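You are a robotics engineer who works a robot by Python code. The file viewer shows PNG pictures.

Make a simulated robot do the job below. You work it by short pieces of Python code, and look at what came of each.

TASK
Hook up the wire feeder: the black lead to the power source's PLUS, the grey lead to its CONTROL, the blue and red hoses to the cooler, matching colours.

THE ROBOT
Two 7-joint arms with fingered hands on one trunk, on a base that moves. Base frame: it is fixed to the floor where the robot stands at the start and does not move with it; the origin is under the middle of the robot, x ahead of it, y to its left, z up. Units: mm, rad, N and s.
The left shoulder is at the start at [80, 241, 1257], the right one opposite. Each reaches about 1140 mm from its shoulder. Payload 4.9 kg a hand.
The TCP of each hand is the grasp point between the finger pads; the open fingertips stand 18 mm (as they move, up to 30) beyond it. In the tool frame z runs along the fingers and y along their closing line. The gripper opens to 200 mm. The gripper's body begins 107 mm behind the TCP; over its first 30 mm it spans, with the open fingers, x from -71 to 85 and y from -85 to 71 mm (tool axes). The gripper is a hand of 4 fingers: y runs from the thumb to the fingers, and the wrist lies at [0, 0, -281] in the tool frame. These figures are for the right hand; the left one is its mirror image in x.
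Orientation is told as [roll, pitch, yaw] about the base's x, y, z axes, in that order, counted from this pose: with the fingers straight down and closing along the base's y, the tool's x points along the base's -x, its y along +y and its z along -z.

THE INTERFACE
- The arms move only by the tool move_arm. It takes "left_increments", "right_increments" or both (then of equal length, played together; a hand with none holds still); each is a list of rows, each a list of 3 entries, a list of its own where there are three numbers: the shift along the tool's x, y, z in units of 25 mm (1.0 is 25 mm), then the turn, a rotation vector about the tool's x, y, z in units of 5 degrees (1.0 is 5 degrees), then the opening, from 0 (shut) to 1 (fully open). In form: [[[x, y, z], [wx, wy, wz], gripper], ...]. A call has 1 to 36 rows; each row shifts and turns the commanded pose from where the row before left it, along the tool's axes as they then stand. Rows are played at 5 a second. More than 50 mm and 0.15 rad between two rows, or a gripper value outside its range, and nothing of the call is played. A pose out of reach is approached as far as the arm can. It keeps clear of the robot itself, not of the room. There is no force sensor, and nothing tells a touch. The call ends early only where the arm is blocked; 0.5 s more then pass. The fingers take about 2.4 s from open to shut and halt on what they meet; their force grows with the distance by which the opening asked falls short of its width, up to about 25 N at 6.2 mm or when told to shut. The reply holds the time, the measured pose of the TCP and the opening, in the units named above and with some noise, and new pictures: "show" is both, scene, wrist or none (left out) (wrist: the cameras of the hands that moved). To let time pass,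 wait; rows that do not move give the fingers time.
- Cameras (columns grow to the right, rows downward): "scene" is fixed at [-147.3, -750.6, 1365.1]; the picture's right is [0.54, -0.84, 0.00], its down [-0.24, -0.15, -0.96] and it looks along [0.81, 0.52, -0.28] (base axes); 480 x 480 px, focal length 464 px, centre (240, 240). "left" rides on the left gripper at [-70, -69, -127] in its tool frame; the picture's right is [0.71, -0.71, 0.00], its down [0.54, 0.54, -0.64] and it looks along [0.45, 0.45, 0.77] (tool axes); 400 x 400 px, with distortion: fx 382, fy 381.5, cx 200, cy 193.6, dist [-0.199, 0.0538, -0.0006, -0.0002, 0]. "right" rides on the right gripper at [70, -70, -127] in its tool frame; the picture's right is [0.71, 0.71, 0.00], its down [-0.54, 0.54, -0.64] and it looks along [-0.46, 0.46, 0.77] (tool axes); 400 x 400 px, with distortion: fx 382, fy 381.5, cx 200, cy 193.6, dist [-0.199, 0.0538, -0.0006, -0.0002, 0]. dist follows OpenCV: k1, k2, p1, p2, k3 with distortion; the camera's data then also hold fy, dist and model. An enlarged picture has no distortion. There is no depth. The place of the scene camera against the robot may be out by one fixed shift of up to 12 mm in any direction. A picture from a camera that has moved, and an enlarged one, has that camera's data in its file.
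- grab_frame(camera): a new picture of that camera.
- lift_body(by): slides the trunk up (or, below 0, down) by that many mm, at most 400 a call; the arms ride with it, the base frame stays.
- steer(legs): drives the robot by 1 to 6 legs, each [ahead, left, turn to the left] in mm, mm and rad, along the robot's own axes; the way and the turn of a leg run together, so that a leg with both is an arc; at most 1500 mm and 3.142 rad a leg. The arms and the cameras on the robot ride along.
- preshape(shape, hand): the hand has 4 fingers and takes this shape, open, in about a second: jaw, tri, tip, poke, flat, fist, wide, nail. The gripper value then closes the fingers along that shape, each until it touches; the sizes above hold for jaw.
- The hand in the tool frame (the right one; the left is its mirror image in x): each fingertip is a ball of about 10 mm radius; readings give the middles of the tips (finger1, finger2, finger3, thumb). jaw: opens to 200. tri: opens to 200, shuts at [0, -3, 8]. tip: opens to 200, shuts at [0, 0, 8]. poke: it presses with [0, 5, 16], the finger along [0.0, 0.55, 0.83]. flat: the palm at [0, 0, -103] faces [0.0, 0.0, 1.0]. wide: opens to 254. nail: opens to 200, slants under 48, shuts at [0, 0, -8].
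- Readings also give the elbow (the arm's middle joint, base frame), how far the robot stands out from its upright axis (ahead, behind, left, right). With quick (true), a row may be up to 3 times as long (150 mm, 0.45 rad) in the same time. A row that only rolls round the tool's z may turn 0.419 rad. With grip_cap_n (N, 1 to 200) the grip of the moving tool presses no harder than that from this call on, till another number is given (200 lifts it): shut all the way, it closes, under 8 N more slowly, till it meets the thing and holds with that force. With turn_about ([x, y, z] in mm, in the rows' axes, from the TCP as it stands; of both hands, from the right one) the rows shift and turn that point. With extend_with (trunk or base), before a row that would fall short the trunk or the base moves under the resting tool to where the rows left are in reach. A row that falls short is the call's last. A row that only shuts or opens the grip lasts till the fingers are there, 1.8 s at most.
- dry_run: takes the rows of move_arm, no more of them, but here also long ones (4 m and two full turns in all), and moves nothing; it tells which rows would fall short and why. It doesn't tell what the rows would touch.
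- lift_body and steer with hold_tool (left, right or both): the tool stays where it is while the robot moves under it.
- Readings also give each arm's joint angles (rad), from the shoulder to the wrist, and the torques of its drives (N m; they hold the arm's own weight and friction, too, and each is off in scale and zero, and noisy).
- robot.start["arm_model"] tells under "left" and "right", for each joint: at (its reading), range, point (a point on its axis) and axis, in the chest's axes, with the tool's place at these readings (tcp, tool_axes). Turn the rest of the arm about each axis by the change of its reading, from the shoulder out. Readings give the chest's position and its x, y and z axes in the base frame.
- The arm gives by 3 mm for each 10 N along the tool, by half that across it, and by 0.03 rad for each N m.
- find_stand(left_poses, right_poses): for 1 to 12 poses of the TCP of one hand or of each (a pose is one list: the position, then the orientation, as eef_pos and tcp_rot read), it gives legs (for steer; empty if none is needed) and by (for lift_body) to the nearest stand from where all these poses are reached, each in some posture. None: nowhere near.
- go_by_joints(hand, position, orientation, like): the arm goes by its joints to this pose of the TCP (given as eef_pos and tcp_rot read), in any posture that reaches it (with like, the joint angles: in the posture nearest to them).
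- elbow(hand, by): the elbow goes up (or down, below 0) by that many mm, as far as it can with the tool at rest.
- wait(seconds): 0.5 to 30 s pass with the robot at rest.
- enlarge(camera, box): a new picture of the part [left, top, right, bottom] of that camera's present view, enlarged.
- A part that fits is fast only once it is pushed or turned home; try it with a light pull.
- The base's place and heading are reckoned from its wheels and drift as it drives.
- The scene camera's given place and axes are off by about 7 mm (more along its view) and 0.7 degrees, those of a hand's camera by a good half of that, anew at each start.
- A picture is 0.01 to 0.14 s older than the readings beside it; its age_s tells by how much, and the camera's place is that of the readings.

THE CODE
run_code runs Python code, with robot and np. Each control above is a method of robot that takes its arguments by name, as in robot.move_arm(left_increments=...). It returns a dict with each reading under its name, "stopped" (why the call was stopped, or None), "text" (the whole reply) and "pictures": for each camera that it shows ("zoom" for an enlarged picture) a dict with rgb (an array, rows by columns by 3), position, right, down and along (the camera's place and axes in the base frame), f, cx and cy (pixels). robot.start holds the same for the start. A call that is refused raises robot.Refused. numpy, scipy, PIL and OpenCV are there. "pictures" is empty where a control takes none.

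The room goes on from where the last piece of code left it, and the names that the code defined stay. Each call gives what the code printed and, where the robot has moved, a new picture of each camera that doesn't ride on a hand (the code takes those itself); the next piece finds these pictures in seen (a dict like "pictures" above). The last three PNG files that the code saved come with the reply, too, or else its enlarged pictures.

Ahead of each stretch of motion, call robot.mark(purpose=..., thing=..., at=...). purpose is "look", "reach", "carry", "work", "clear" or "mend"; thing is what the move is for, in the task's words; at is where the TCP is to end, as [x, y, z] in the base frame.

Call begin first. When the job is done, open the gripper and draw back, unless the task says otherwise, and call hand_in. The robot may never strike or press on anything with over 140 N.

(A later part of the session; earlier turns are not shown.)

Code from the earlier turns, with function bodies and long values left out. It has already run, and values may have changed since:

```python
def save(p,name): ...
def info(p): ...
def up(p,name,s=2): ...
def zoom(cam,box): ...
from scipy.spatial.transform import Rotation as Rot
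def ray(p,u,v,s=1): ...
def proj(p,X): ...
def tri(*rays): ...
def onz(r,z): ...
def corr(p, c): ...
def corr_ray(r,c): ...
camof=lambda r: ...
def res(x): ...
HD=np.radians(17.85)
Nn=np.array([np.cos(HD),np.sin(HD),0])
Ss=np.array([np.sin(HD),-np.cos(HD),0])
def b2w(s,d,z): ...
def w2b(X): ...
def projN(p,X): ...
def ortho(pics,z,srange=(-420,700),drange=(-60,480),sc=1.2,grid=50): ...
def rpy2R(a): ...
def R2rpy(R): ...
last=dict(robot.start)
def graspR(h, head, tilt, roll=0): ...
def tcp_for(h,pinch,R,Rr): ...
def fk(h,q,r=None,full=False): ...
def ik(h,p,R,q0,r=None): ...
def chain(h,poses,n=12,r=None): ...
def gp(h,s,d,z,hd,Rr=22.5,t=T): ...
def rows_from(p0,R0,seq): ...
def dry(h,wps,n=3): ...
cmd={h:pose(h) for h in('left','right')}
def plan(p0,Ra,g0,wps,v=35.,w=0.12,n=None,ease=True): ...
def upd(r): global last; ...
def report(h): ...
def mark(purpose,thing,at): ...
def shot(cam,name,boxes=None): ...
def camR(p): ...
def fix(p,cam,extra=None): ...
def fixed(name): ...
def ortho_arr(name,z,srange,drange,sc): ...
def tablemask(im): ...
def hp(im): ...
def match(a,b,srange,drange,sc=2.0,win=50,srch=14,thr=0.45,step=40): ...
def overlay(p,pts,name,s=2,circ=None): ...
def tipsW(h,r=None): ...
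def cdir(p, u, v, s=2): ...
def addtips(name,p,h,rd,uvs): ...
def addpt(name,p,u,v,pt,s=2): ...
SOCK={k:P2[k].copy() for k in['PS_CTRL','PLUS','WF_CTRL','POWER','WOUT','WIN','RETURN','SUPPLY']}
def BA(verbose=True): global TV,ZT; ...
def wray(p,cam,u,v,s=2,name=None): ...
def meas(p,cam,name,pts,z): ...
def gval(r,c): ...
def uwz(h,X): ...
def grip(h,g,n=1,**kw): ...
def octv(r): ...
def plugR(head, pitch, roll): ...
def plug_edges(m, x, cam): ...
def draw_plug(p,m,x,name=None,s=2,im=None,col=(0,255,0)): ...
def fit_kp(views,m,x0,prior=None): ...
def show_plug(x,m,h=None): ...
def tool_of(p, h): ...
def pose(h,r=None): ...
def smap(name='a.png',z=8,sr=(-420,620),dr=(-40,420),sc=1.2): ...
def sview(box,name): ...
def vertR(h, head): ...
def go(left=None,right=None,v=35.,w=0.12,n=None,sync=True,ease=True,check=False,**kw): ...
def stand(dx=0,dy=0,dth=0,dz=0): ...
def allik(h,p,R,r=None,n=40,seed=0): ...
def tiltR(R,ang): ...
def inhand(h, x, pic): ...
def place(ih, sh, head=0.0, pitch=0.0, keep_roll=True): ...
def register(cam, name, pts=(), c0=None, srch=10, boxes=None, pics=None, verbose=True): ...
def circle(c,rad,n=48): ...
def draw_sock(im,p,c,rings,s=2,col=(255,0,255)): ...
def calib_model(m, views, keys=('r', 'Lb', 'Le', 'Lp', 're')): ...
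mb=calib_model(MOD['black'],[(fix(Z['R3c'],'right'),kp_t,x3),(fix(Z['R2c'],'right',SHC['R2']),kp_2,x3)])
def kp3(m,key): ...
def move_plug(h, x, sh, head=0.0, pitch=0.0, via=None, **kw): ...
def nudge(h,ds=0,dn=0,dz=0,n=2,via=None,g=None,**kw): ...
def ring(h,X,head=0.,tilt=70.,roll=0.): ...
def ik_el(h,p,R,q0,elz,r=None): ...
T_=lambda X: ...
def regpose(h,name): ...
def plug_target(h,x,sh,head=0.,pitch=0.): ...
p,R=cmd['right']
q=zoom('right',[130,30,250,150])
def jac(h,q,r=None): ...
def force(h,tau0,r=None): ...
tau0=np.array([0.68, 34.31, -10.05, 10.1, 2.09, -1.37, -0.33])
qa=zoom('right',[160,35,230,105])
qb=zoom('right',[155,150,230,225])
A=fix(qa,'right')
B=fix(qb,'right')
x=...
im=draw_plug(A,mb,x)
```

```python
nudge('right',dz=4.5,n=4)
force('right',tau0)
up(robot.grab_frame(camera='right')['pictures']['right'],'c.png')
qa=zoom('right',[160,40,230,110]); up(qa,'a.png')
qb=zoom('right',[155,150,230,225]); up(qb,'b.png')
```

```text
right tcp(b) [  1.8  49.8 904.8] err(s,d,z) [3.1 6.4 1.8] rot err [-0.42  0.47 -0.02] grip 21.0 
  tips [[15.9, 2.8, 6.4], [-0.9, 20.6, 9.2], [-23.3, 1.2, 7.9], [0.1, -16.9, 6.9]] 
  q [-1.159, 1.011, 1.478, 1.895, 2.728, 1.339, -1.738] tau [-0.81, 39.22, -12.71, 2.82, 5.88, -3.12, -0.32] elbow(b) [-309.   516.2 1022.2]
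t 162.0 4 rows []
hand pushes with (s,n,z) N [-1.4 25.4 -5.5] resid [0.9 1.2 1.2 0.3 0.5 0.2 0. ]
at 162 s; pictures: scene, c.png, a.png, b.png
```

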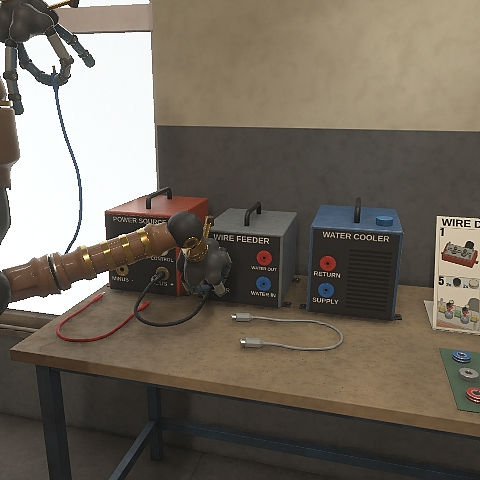

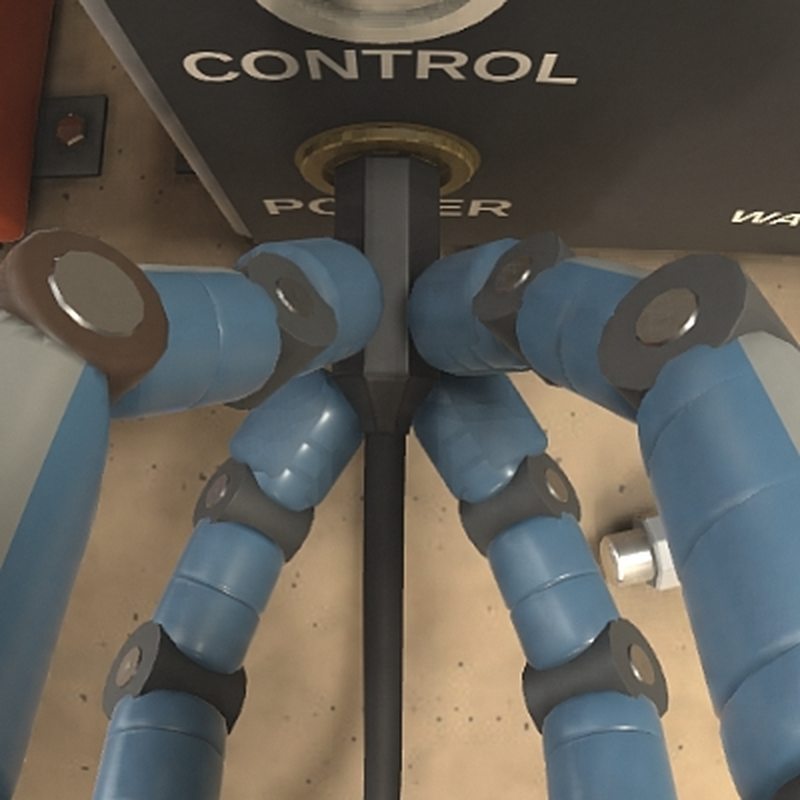

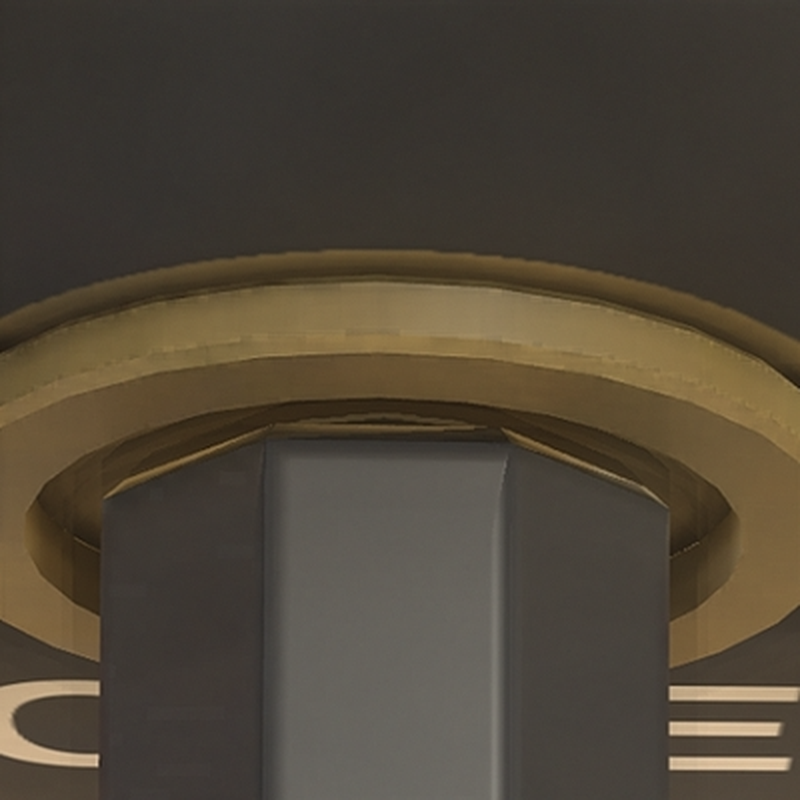

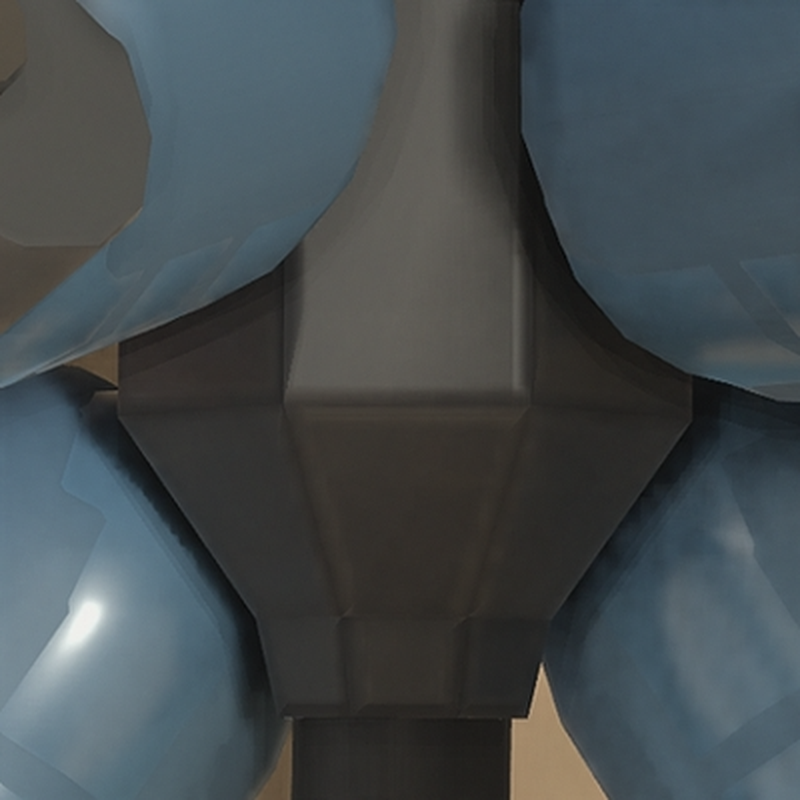

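```python
nudge('right',dz=2.0,dn=2.0,n=3)
force('right',tau0)
qa=zoom('right',[160,40,230,110]); up(qa,'a.png')
```

```text
right tcp(b) [  2.8  48.9 906.3] err(s,d,z) [4.1 7.5 1.2] rot err [-0.47  0.55  0.06] grip 21.2 
  tips [[15.1, 2.9, 6.8], [-0.9, 20.6, 9.2], [-23.3, 1.2, 7.9], [-0.2, -17.0, 6.1]] 
  q [-1.155, 1.012, 1.475, 1.892, 2.726, 1.339, -1.738] tau [0.17, 41.21, -14.04, 4.09, 6.03, -3.45, -0.29] elbow(b) [-306.1  513.6 1023.5]
t 163.0 3 rows []
hand pushes with (s,n,z) N [-0.8 24.3 -2.1] resid [1.4 2.  1.2 0.1 0.3 0.3 0. ]
at 163 s; pictures: scene, a.png
```

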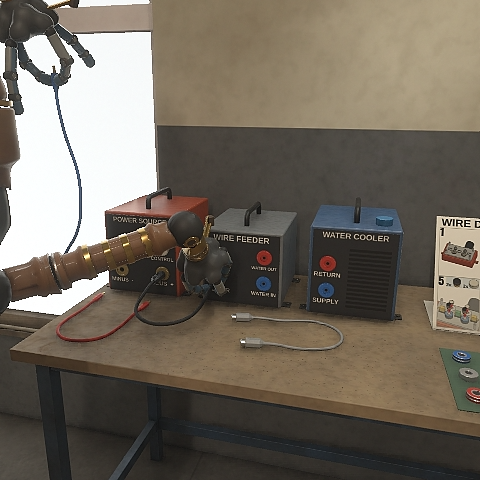

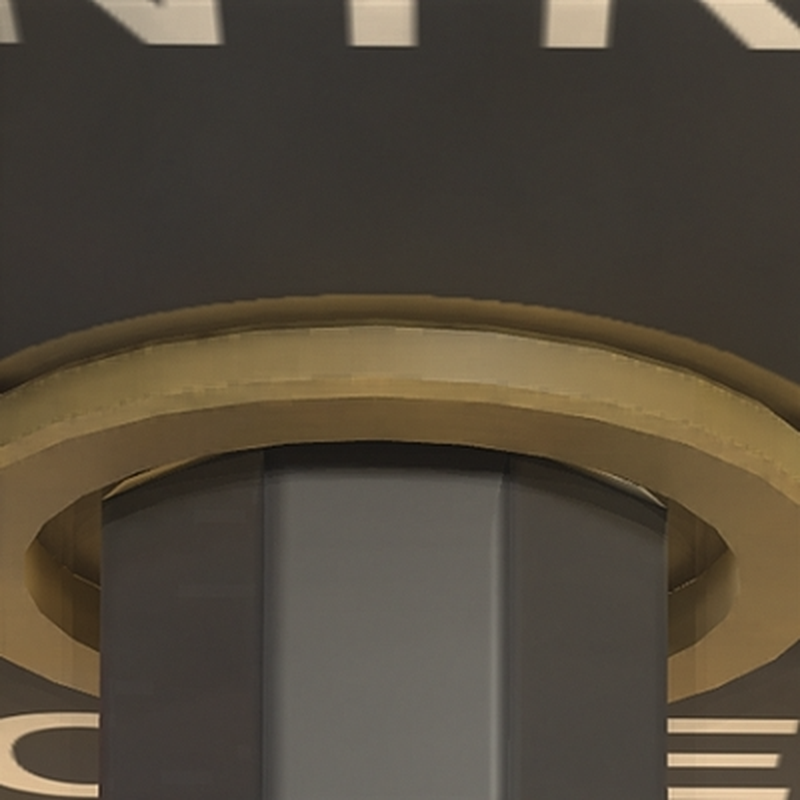

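```python
nudge('right',dn=2.0,n=2)
force('right',tau0)
qa=zoom('right',[160,40,230,110]); up(qa,'a.png')
nudge('right',dn=-12.0,dz=-1.0,ds=1.0,n=4)
force('right',tau0)
qa=zoom('right',[160,40,230,110]); up(qa,'b.png')
```

```text
right tcp(b) [  1.6  47.8 907.3] err(s,d,z) [2.9 8.4 2.3] rot err [-0.49  0.73  0.07] grip 21.1 
  tips [[14.9, 4.2, 5.3], [-0.9, 20.6, 9.2], [-23.3, 1.2, 7.9], [0.5, -16.3, 6.1]] 
  q [-1.15, 1.014, 1.471, 1.887, 2.721, 1.342, -1.738] tau [0.76, 42.64, -14.72, 3.72, 6.91, -4.81, -0.32] elbow(b) [-309.2  513.2 1024.2]
t 163.8 2 rows []
hand pushes with (s,n,z) N [ 1.2 31.2 -2.1] resid [0.9 2.3 1.8 0.3 0.5 0.2 0. ]
right tcp(b) [  1.8  50.3 905.5] err(s,d,z) [ 2.1 -1.2  1.5] rot err [-0.21 -0.26 -0.05] grip 20.9 
  tips [[14.8, 2.9, 5.7], [0.5, 19.3, 8.7], [-22.2, -1.0, 7.0], [-0.5, -17.0, 6.5]] 
  q [-1.169, 1.012, 1.489, 1.913, 2.74, 1.333, -1.751] tau [-1.24, 33.94, -9.72, 8.13, 2.04, 0.4, -0.33] elbow(b) [-313.5  521.2 1023.5]
t 165.0 4 rows []
hand pushes with (s,n,z) N [-4.3 -2.9 -1.8] resid [ 1.2 -0.1 -0.4 -0.2  0.   0.2  0. ]
at 165 s; pictures: scene, a.png, b.png
```

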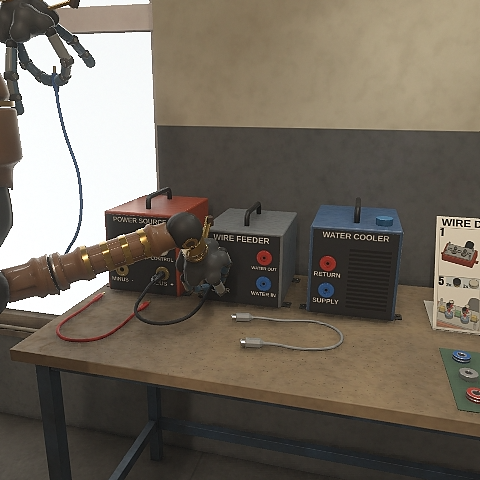

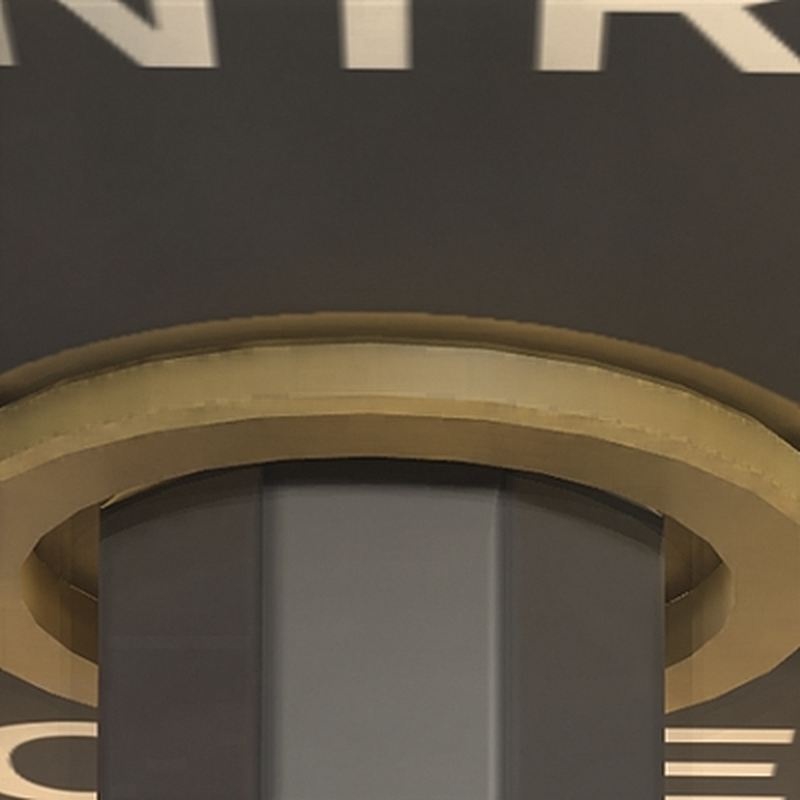

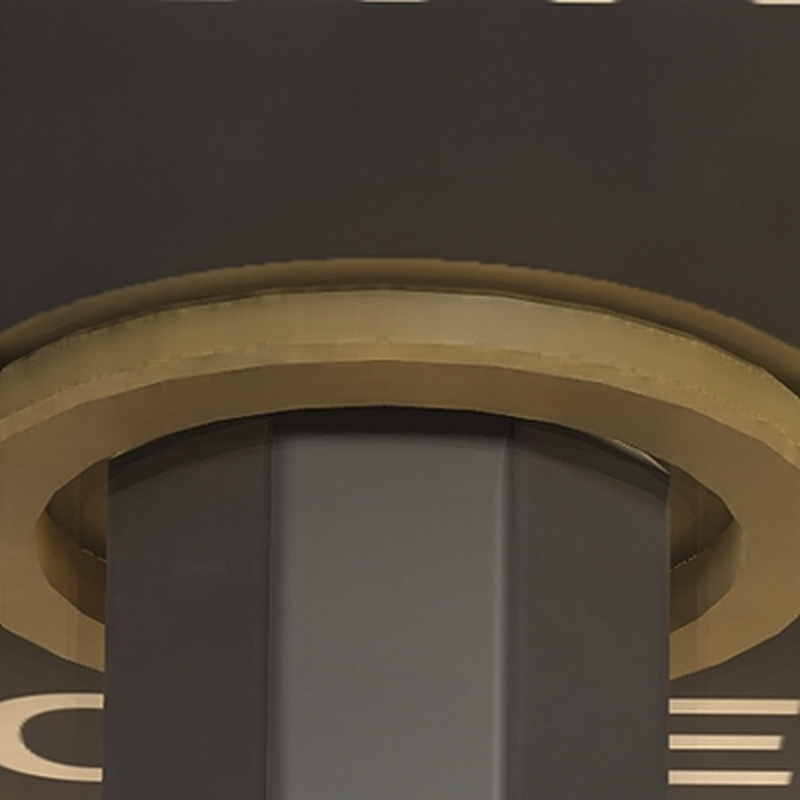

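```python
nudge('right',dn=-2.5,dz=-0.3,n=2)
force('right',tau0)
qa=zoom('right',[160,40,230,110]); up(qa,'b.png')
```

```text
right tcp(b) [  1.2  52.7 905.8] err(s,d,z) [ 1.5 -1.3  2.1] rot err [-0.09 -0.5   0.06] grip 20.3 
  tips [[14.8, 2.9, 5.7], [1.8, 17.1, 7.9], [-20.2, -3.1, 7.0], [0.3, -16.0, 6.4]] 
  q [-1.175, 1.007, 1.494, 1.922, 2.751, 1.337, -1.752] tau [0.05, 32.77, -8.21, 8.77, 0.55, 0.91, -0.4] elbow(b) [-311.2  520.9 1023. ]
t 165.9 2 rows []
hand pushes with (s,n,z) N [-3.4 -7.8 -3. ] resid [ 1.5  0.6 -0.9 -0.6 -0.4  0.3 -0.1]
at 166 s; pictures: scene, b.png
```

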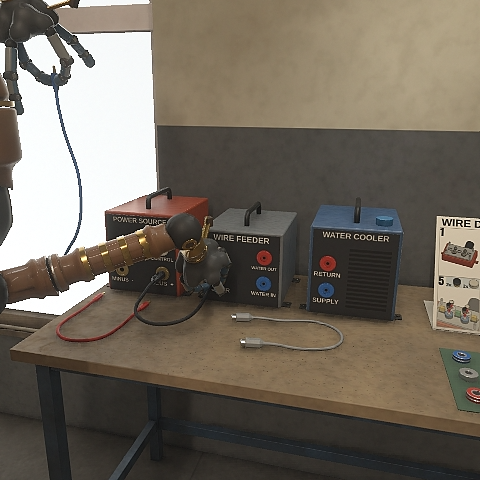

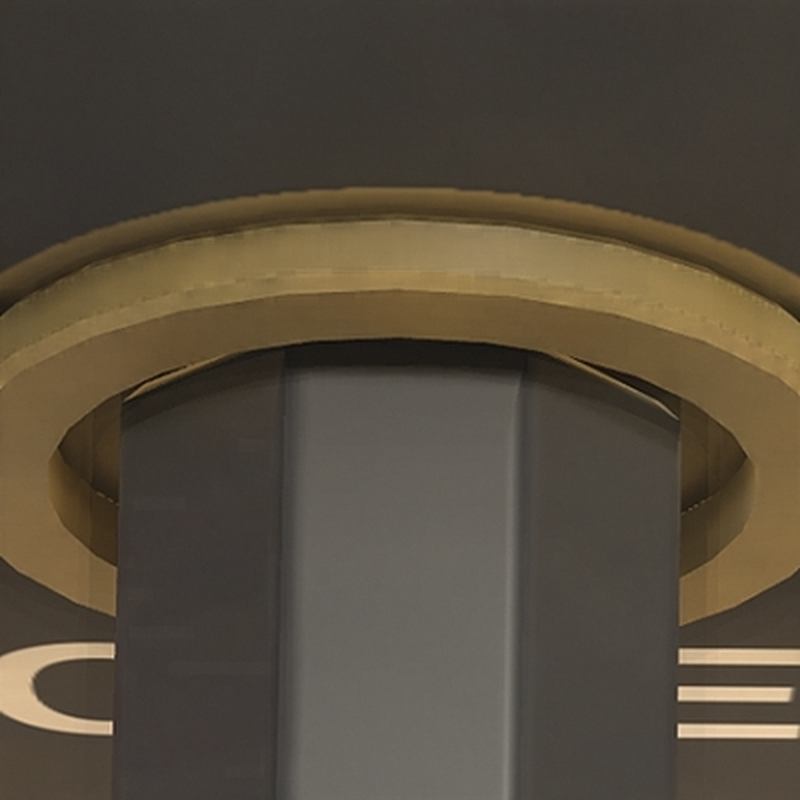

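```python
nudge('right',dn=-2.5,dz=-0.3,ds=0.7,n=2)
force('right',tau0)
qa=zoom('right',[160,40,230,110]); up(qa,'b.png')
```

```text
right tcp(b) [  2.   54.2 905.4] err(s,d,z) [ 1.6 -2.2  1.9] rot err [-0.11 -0.52  0.09] grip 20.0 
  tips [[15.6, 2.0, 5.5], [1.8, 17.1, 7.9], [-20.2, -3.1, 7.0], [-0.1, -16.7, 7.0]] 
  q [-1.175, 1.007, 1.494, 1.923, 2.754, 1.34, -1.754] tau [0.06, 30.99, -8.1, 9.62, 0.26, 0.48, -0.39] elbow(b) [-312.7  517.3 1020.2]
t 166.8 2 rows []
hand pushes with (s,n,z) N [-2.1 -8.3 -3. ] resid [ 0.5 -0.7 -1.2 -0.5 -0.4  0.1 -0.1]
at 167 s; pictures: scene, b.png
```

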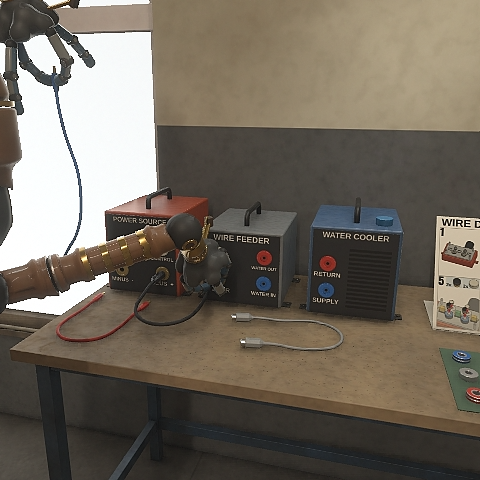

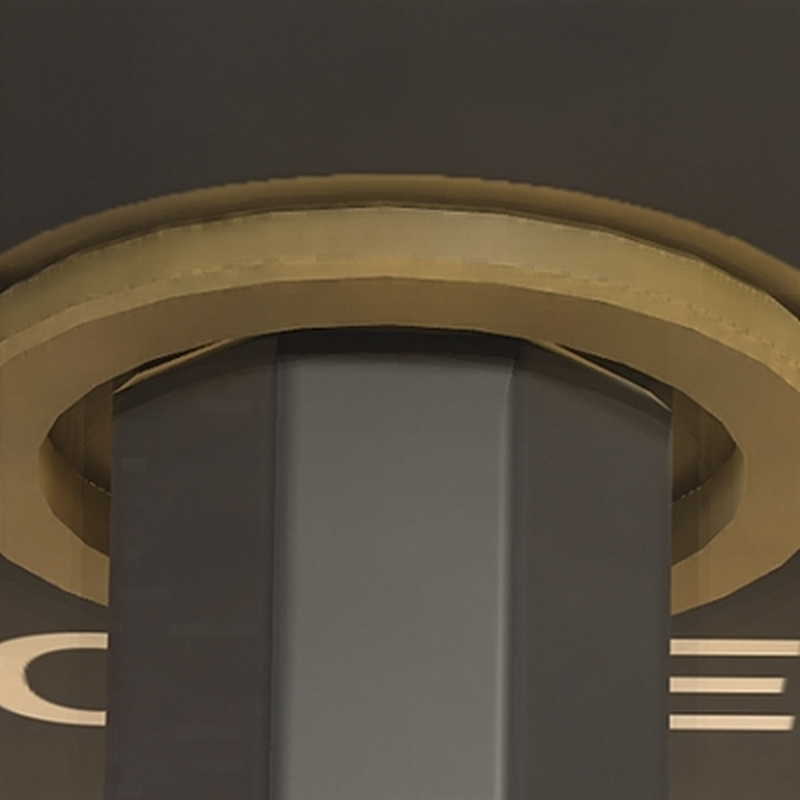

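```python
nudge('right',dn=-3,dz=-0.6,n=2)
force('right',tau0)
qa=zoom('right',[160,40,230,110]); up(qa,'b.png')
qb=zoom('right',[155,150,230,225]); up(qb,'c.png')
```

```text
right tcp(b) [  2.2  58.3 905.6] err(s,d,z) [ 1.8 -1.1  2.7] rot err [-0.03 -0.17  0.33] grip 18.0 
  tips [[16.4, -0.9, 6.6], [3.0, 15.6, 7.3], [-19.0, -3.2, 6.6], [0.6, -18.1, 8.6]] 
  q [-1.176, 1.005, 1.496, 1.932, 2.754, 1.351, -1.759] tau [0.55, 30.61, -7.6, 10.2, 0.4, -0.08, -0.36] elbow(b) [-311.3  520.4 1019.7]
t 167.6 2 rows []
hand pushes with (s,n,z) N [-0.6 -7.  -3.2] resid [-0.  -0.9 -0.8 -0.2 -0.2  0.  -0. ]
at 168 s; pictures: scene, b.png, c.png
```

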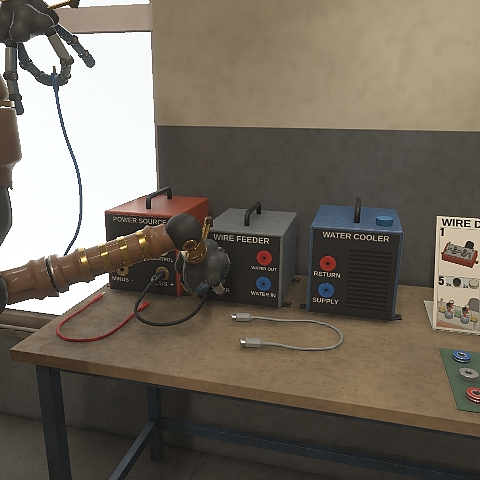

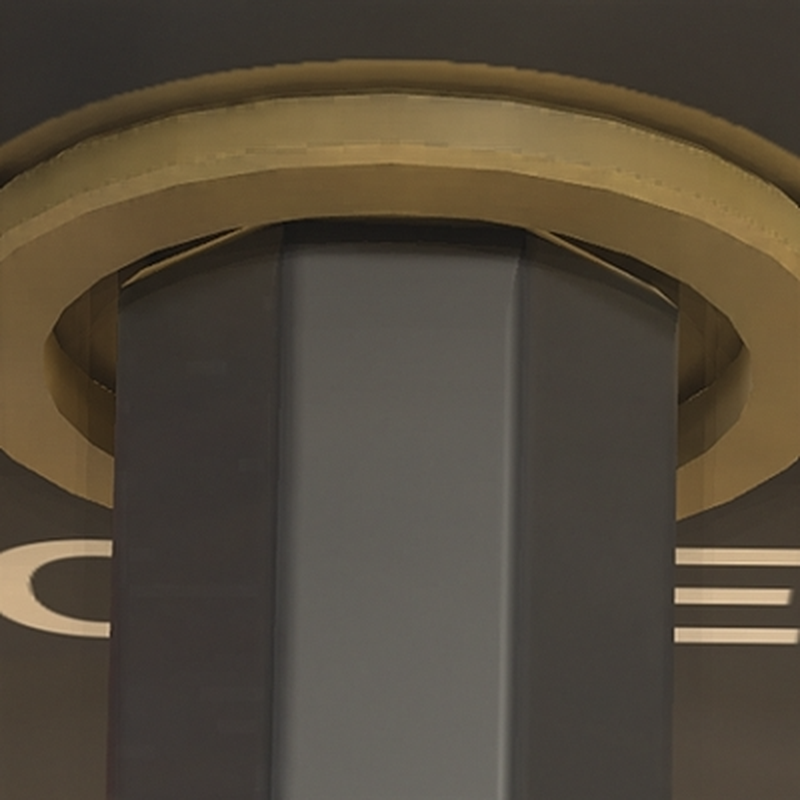

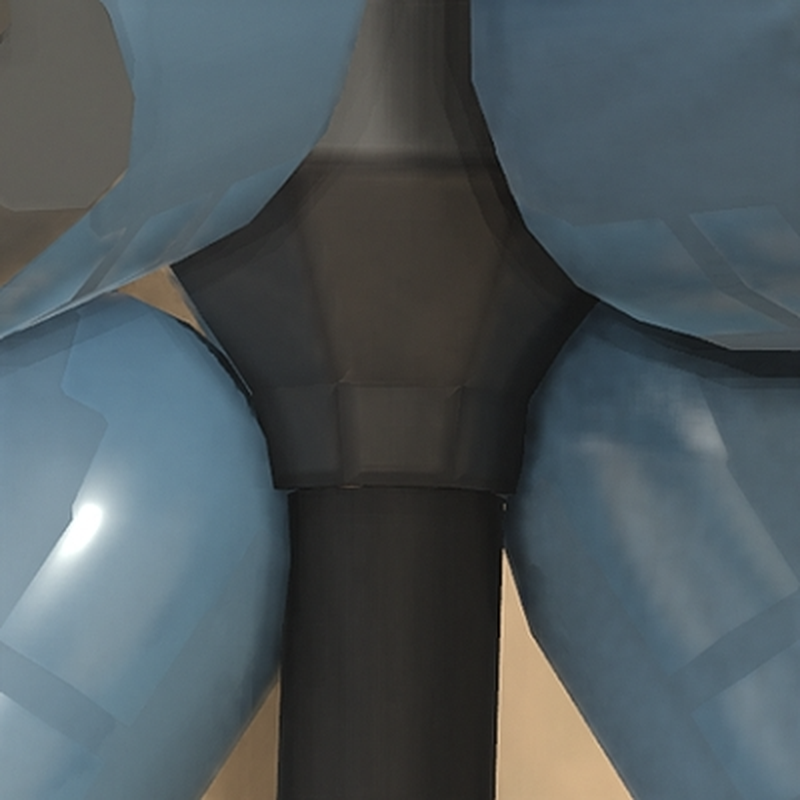

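```python
nudge('right',dn=16,dz=1.8,ds=-1,n=4)
force('right',tau0)
qa=zoom('right',[160,40,230,110]); up(qa,'a.png')
p,R=cmd['right']
Pp=ring('right',SOCK['PLUS']-Nn*42+[0,0,-3],0,48)
mark('clear','black lead',p-Nn*25+[0,0,50])
go(right=[(p-Nn*6+[0,0,-1],R,0.28)],n=2,sync=False,ease=False)
mark('reach','black lead',Pp[0]+[0,0,35]-Nn*8)
go(right=[(p-Nn*18+[0,0,35],R,0.28),(p-Nn*22+[0,0,62]-Ss*40,R,None),(Pp[0]-Nn*18+[0,0,66]+Ss*35,Pp[1],None),(Pp[0]-Nn*8+[0,0,35],Pp[1],None)],sync=False,v=30)
up(robot.grab_frame(camera='right')['pictures']['right'],'b.png')
sview([125,240,245,320],'c.png')
```

```text
right tcp(b) [  3.3  52.8 907.6] err(s,d,z) [3.9 9.4 3. ] rot err [-0.38  0.65  0.27] grip 18.9 
  tips [[12.9, 2.6, 5.7], [-0.5, 17.2, 7.7], [-22.0, -1.3, 7.1], [0.3, -15.4, 7.7]] 
  q [-1.155, 1.016, 1.477, 1.901, 2.724, 1.353, -1.745] tau [1.73, 39.88, -13.05, 1.72, 6.1, -4.8, -0.31] elbow(b) [-308.   514.5 1023.7]
t 168.9 4 rows []
hand pushes with (s,n,z) N [ 2.6 34.2 -7.7] resid [1.  1.9 1.1 0.1 0.3 0.2 0. ]
right tcp(b) [  0.5  48.6 904.2] err(s,d,z) [ 1.1 -0.8  0.5] rot err [-0.19  0.07  0.37] grip 56.2 
  tips [[37.6, -0.6, 7.5], [-0.7, 38.0, 7.8], [-38.1, 0.1, 7.9], [0.3, -37.3, 7.6]] 
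  q [-1.162, 1.009, 1.482, 1.901, 2.742, 1.339, -1.747] tau [1.14, 35.02, -10.24, 11.25, 2.11, -1.33, -0.31] elbow(b) [-308.4  516.1 1020.6]
t 170.3 2 rows []
right tcp(b) [-167.4   57.2  934.1] err(s,d,z) [2.6 1.3 1.3] rot err [-0.16  0.16  0.29] grip 56.2 
  tips [[37.6, -0.6, 7.5], [-0.7, 38.0, 7.8], [-38.1, 0.1, 7.9], [0.3, -37.3, 7.6]] 
  q [-1.475, 1.04, 1.466, 1.934, 2.576, 1.182, -1.504] tau [1.14, 35.19, -10.97, 10.0, 1.56, -1.96, -0.3] elbow(b) [-390.4  605.7 1035.1]
t 173.5 10 rows []
at 173 s; pictures: scene, a.png, b.png, c.png
```

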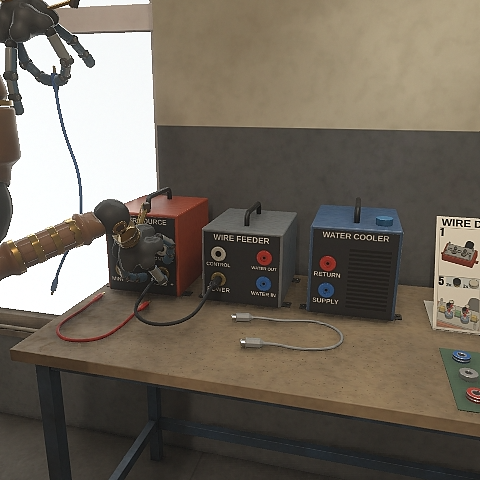

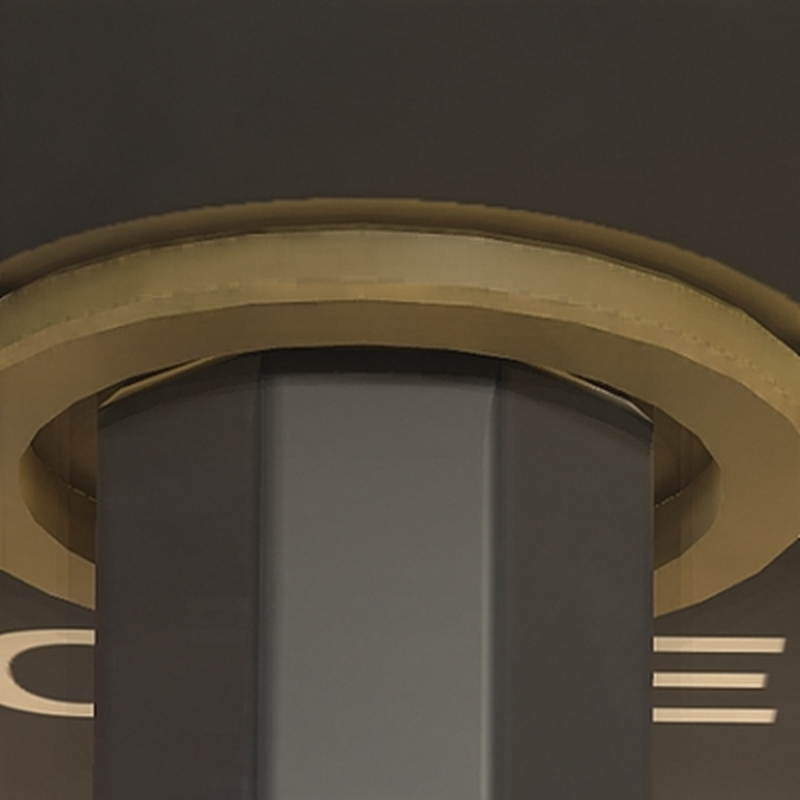

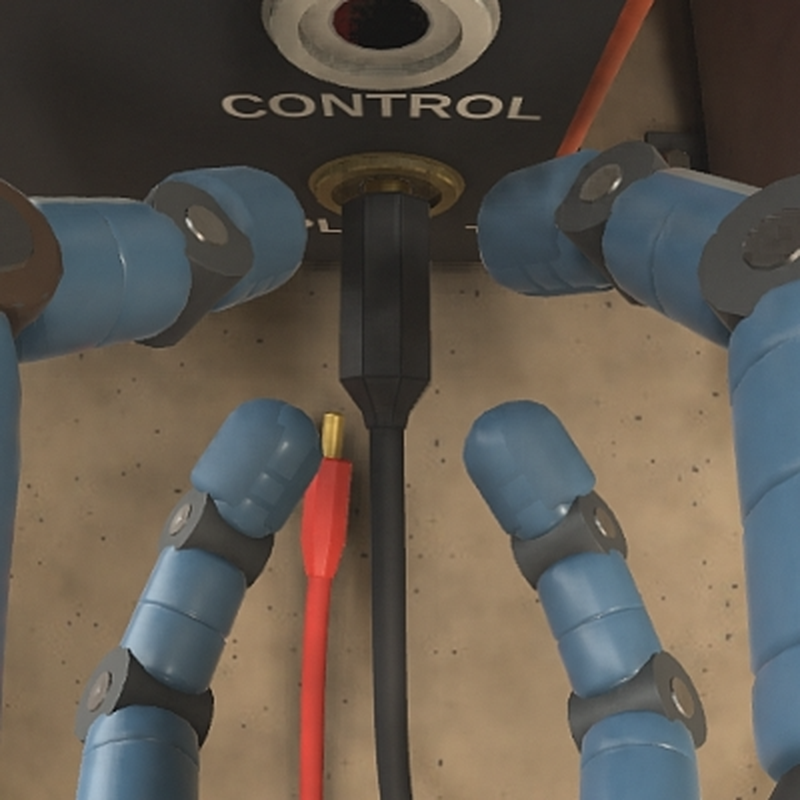

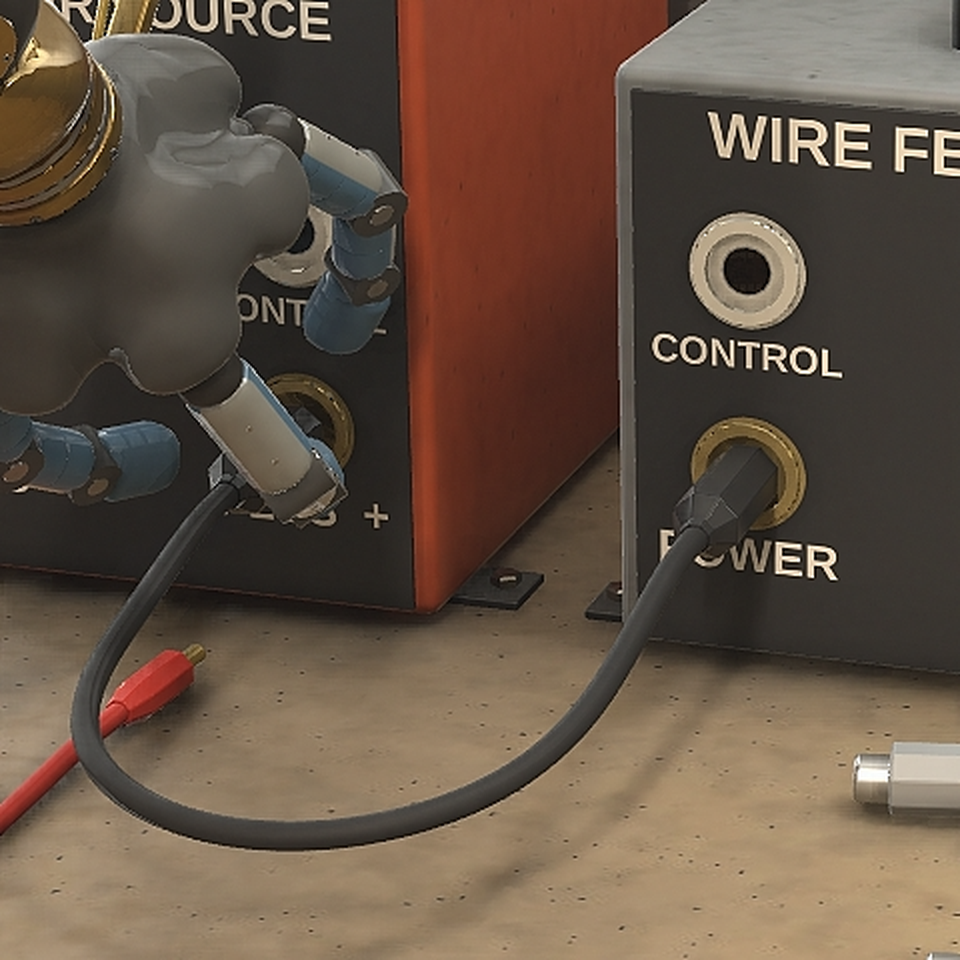

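```python
qa=zoom('right',[135,70,250,225]); up(qa,'a.png')
Sa=sview([140,265,170,295],'b.png')
Sb=sview([203,268,233,298],'c.png')
print(qa['rgb'].shape)
```

```text
(400, 400, 3)
at 173 s; pictures: a.png, b.png, c.png
```

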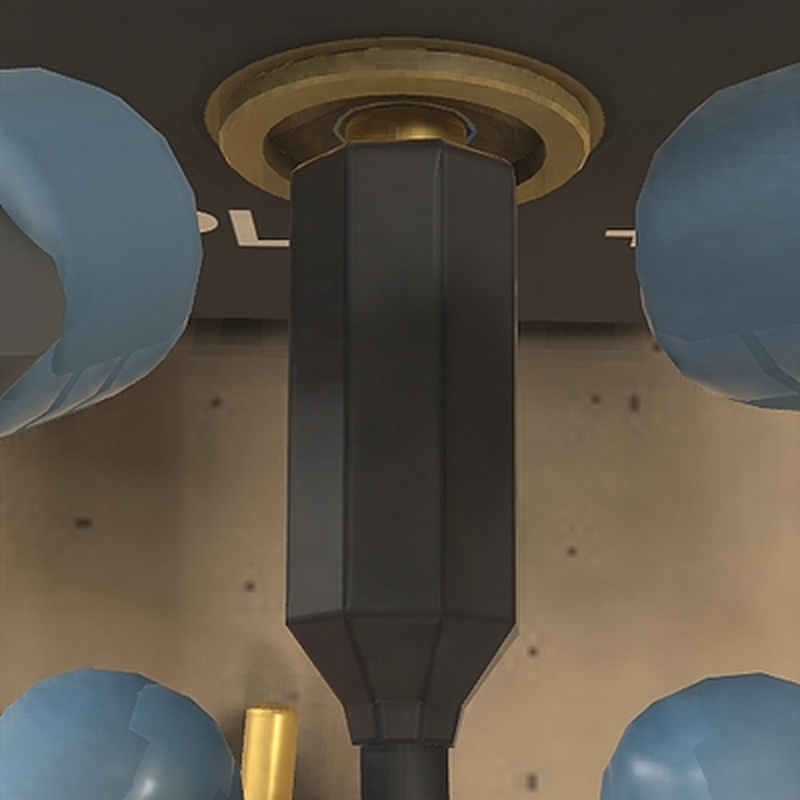

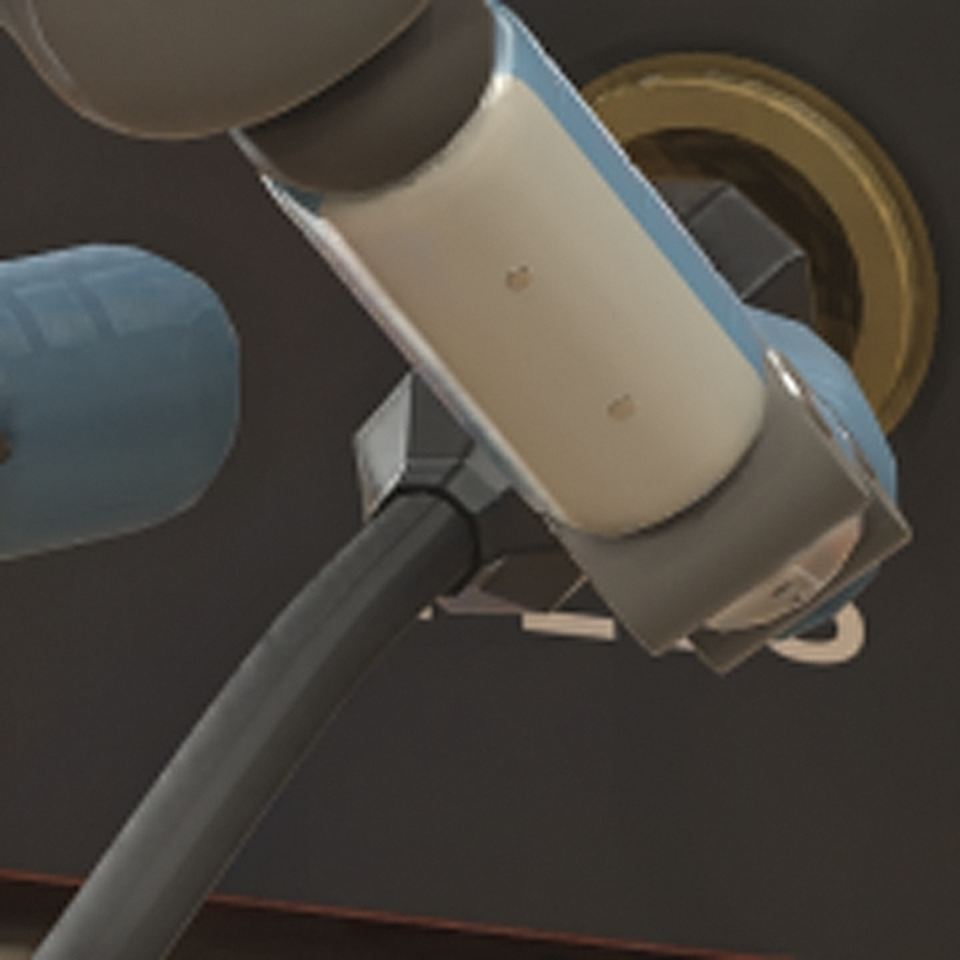

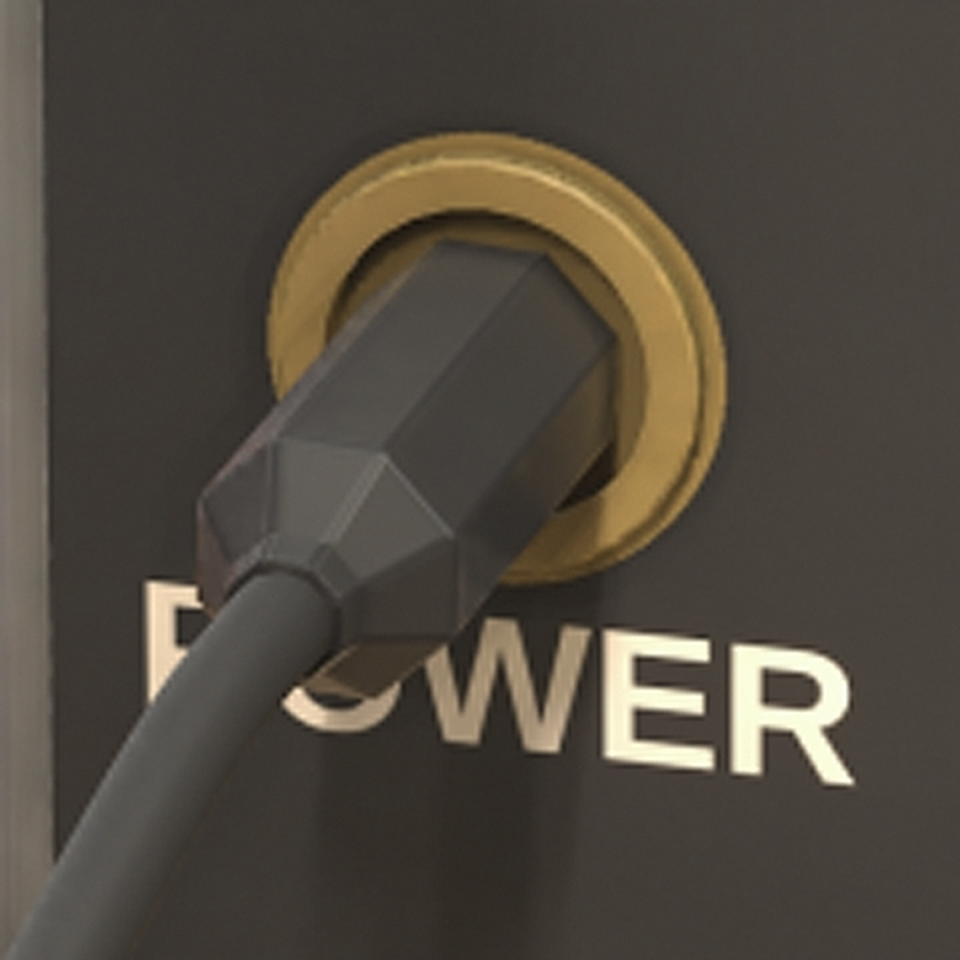

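```python
A=fix(qa,'right')
x1=fit_kp([(A,dict(s7=(347,143),s0=(442,141),s6=(291,172),s1=(515,166),b7=(346,612),b0=(441,611),b6=(286,624),b1=(518,623),e7=(381,741),e0=(420,741))),(Sa,dict(s0=(730,185),s1=(805,252),b6=(354,435),ec=(428,540)))],mb,np.r_[SOCK['PLUS']-Nn*5,HD,0,0])
show_plug(x1,mb,'right')
x2=fit_kp([(Sb,dict(s7=(443,241),s0=(549,255),s1=(617,337),s2=(613,440),b7=(272,442),b0=(382,452),b6=(200,505),b1=(457,535),b2=(456,637)))],mb,np.r_[SOCK['POWER'],HD,0,0],prior=lambda x:[(w2b(x[:3])[0]-0)/0.2,(x[2]-895.5)/0.2])
show_plug(x2,mb)
im=draw_plug(A,mb,x1); draw_sock(im,A,SOCK['PLUS'],[(7.6,0),(15,2.5)]); im.save('a.png')
im=draw_plug(Sb,mb,x2); draw_sock(im,Sb,SOCK['POWER'],[(15,2.5)]); im.save('b.png')
```

```text
rms 4.08 sd [0.1 0.1 0.2] [0.2 0.2 0.6]
shoulder(b) [-169.3    5.5  895.3] tip(b) [-169.6  -15.6  895.9] head/pitch/roll [ 0.7  1.6 -4.1]
  angle to tool z 43.8 tips in plug axes (nose,right,up): [array([-26.9,  31.1,  53.3]), array([-64.3,  28.3,  14. ]), array([-63.6, -24.8,  17.8]), array([-26.7, -21.1,  56.6])]
rms 2.25 sd [0.7 0.5 0.3] [0.2 0.2 0.5]
shoulder(b) [  0.4   1.5 895.4] tip(b) [  0.6 -19.6 895.9] head/pitch/roll [-0.4  1.6  1.3]
at 173 s; pictures: a.png, b.png
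```

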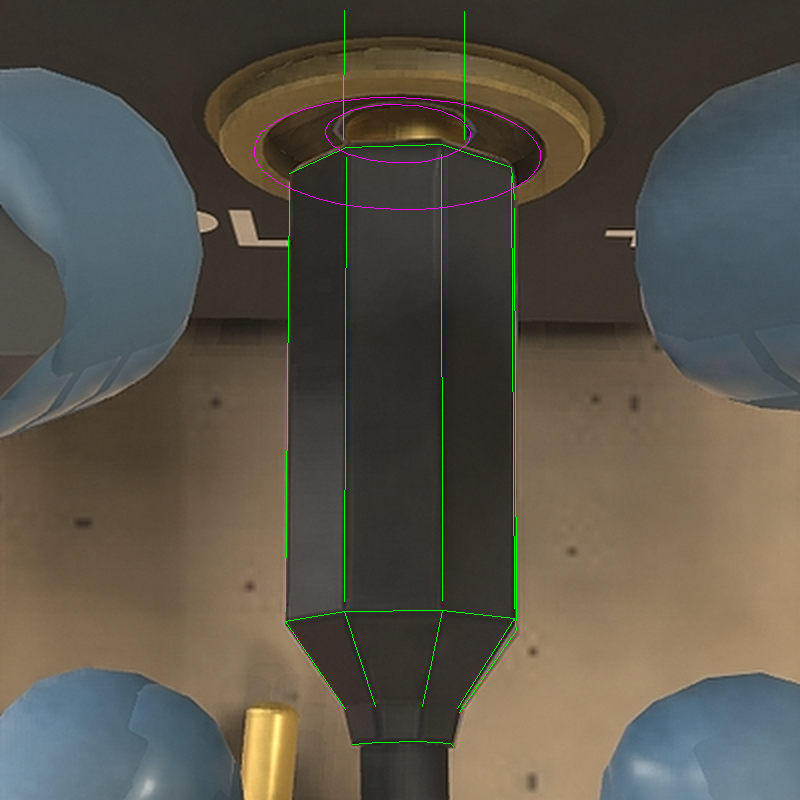

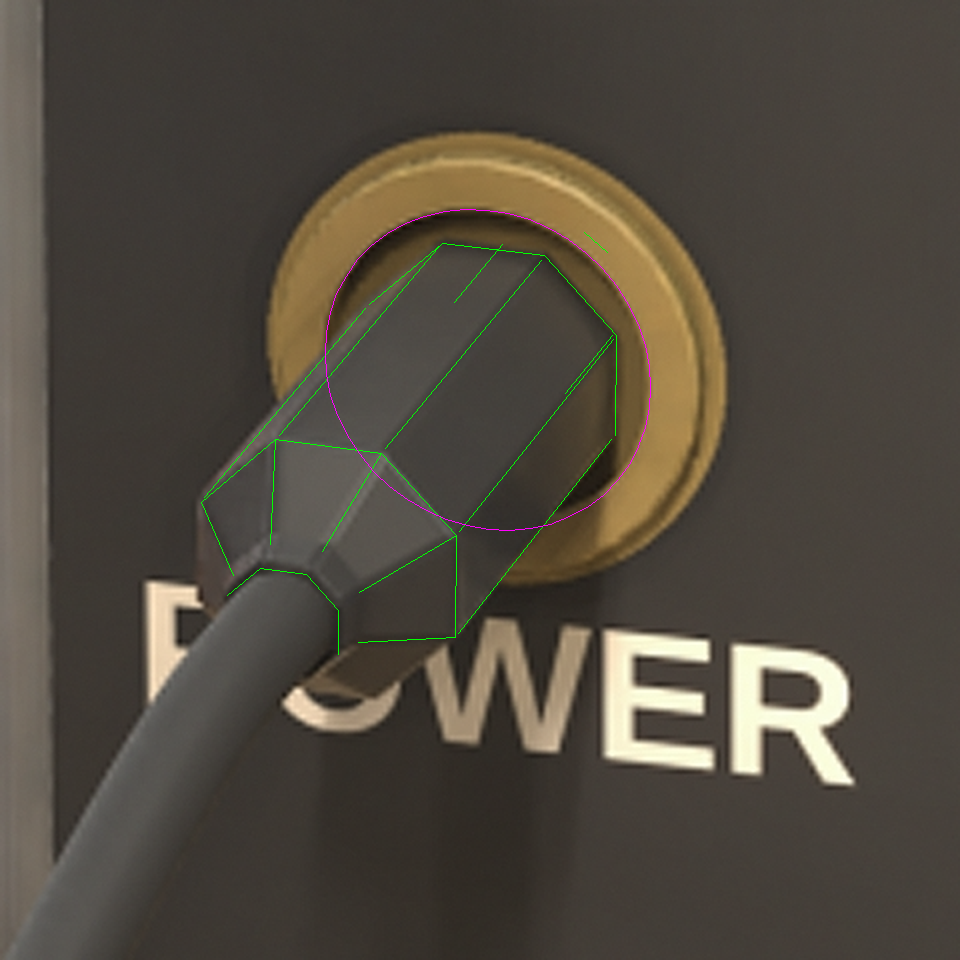

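```python
X=x1[:3]+plugR(*x1[3:6])[:,0]*(-29)
Pp=ring('right',X,0.7,49.6)
mark('reach','black lead',Pp[0])
go(right=[(Pp[0]-Nn*3+[0,0,10],Pp[1],0.28),(Pp[0],Pp[1],0.28)],n=4)
tau0=np.array(last['right_joint torques'])
grip('right',0.0,1,grip_cap_n=25)
force('right',tau0)
up(robot.grab_frame(camera='right')['pictures']['right'],'a.png')
p,R=cmd['right']
D=plugR(HD,0,0)@plugR(x1[3],x1[4],0).T; piv=SOCK['PLUS']-Nn*(-8)
mark('work','black lead',p+Nn*6)
go(right=[(piv+D@(p-piv)+Nn*12,D@R,None)],n=5,sync=False,ease=False)
force('right',tau0)
up(robot.grab_frame(camera='right')['pictures']['right'],'b.png')
qa=zoom('right',[150,70,240,160]); up(qa,'c.png')
```

```text
right tcp(b) [-166.9   39.5  899.3] err(s,d,z) [ 1.9 -1.1 -0.4] rot err [-0.08 -0.09  0.09] grip 56.2 
  tips [[37.6, -0.6, 7.5], [-0.7, 38.0, 7.8], [-38.1, 0.1, 7.9], [0.3, -37.3, 7.6]] 
  q [-1.461, 0.993, 1.499, 1.868, 2.66, 1.096, -1.511] tau [0.92, 34.08, -10.8, 10.28, 1.71, -1.92, -0.25] elbow(b) [-376.5  606.4 1016. ]
t 174.7 4 rows []
right tcp(b) [-166.9   39.3  899. ] err(s,d,z) [ 2.  -1.3 -0.7] rot err [-0.08 -0.1   0.08] grip 26.8 
  tips [[21.4, -1.1, 8.8], [0.2, 20.5, 9.1], [-24.5, 0.3, 9.0], [0.0, -25.2, 7.4]] 
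  q [-1.461, 0.993, 1.499, 1.866, 2.66, 1.096, -1.511] tau [0.96, 34.53, -10.6, 10.47, 1.71, -1.87, -0.3] elbow(b) [-376.5  606.4 1016. ]
t 176.4 None []
hand pushes with (s,n,z) N [ 0.  -0.6  0.3] resid [ 0.1  0.4  0.2  0.   0.   0.  -0. ]
right tcp(b) [-168.9   35.7  902.9] err(s,d,z) [0.6 7.2 1.9] rot err [-0.05 -0.58 -0.33] grip 27.5 
  tips [[18.7, 1.3, 6.8], [-1.2, 21.0, 7.0], [-20.6, 1.1, 8.0], [0.5, -18.9, 4.8]] 
  q [-1.443, 1.014, 1.487, 1.838, 2.608, 1.091, -1.482] tau [2.99, 39.34, -14.23, 6.0, 5.18, -5.27, -0.29] elbow(b) [-378.4  599.7 1023.5]
t 177.7 5 rows []
hand pushes with (s,n,z) N [-1.4 28.1 -2.4] resid [-0.1  1.6  1.5  0.6  0.5 -0.  -0. ]
at 178 s; pictures: scene, a.png, b.png, c.png
```

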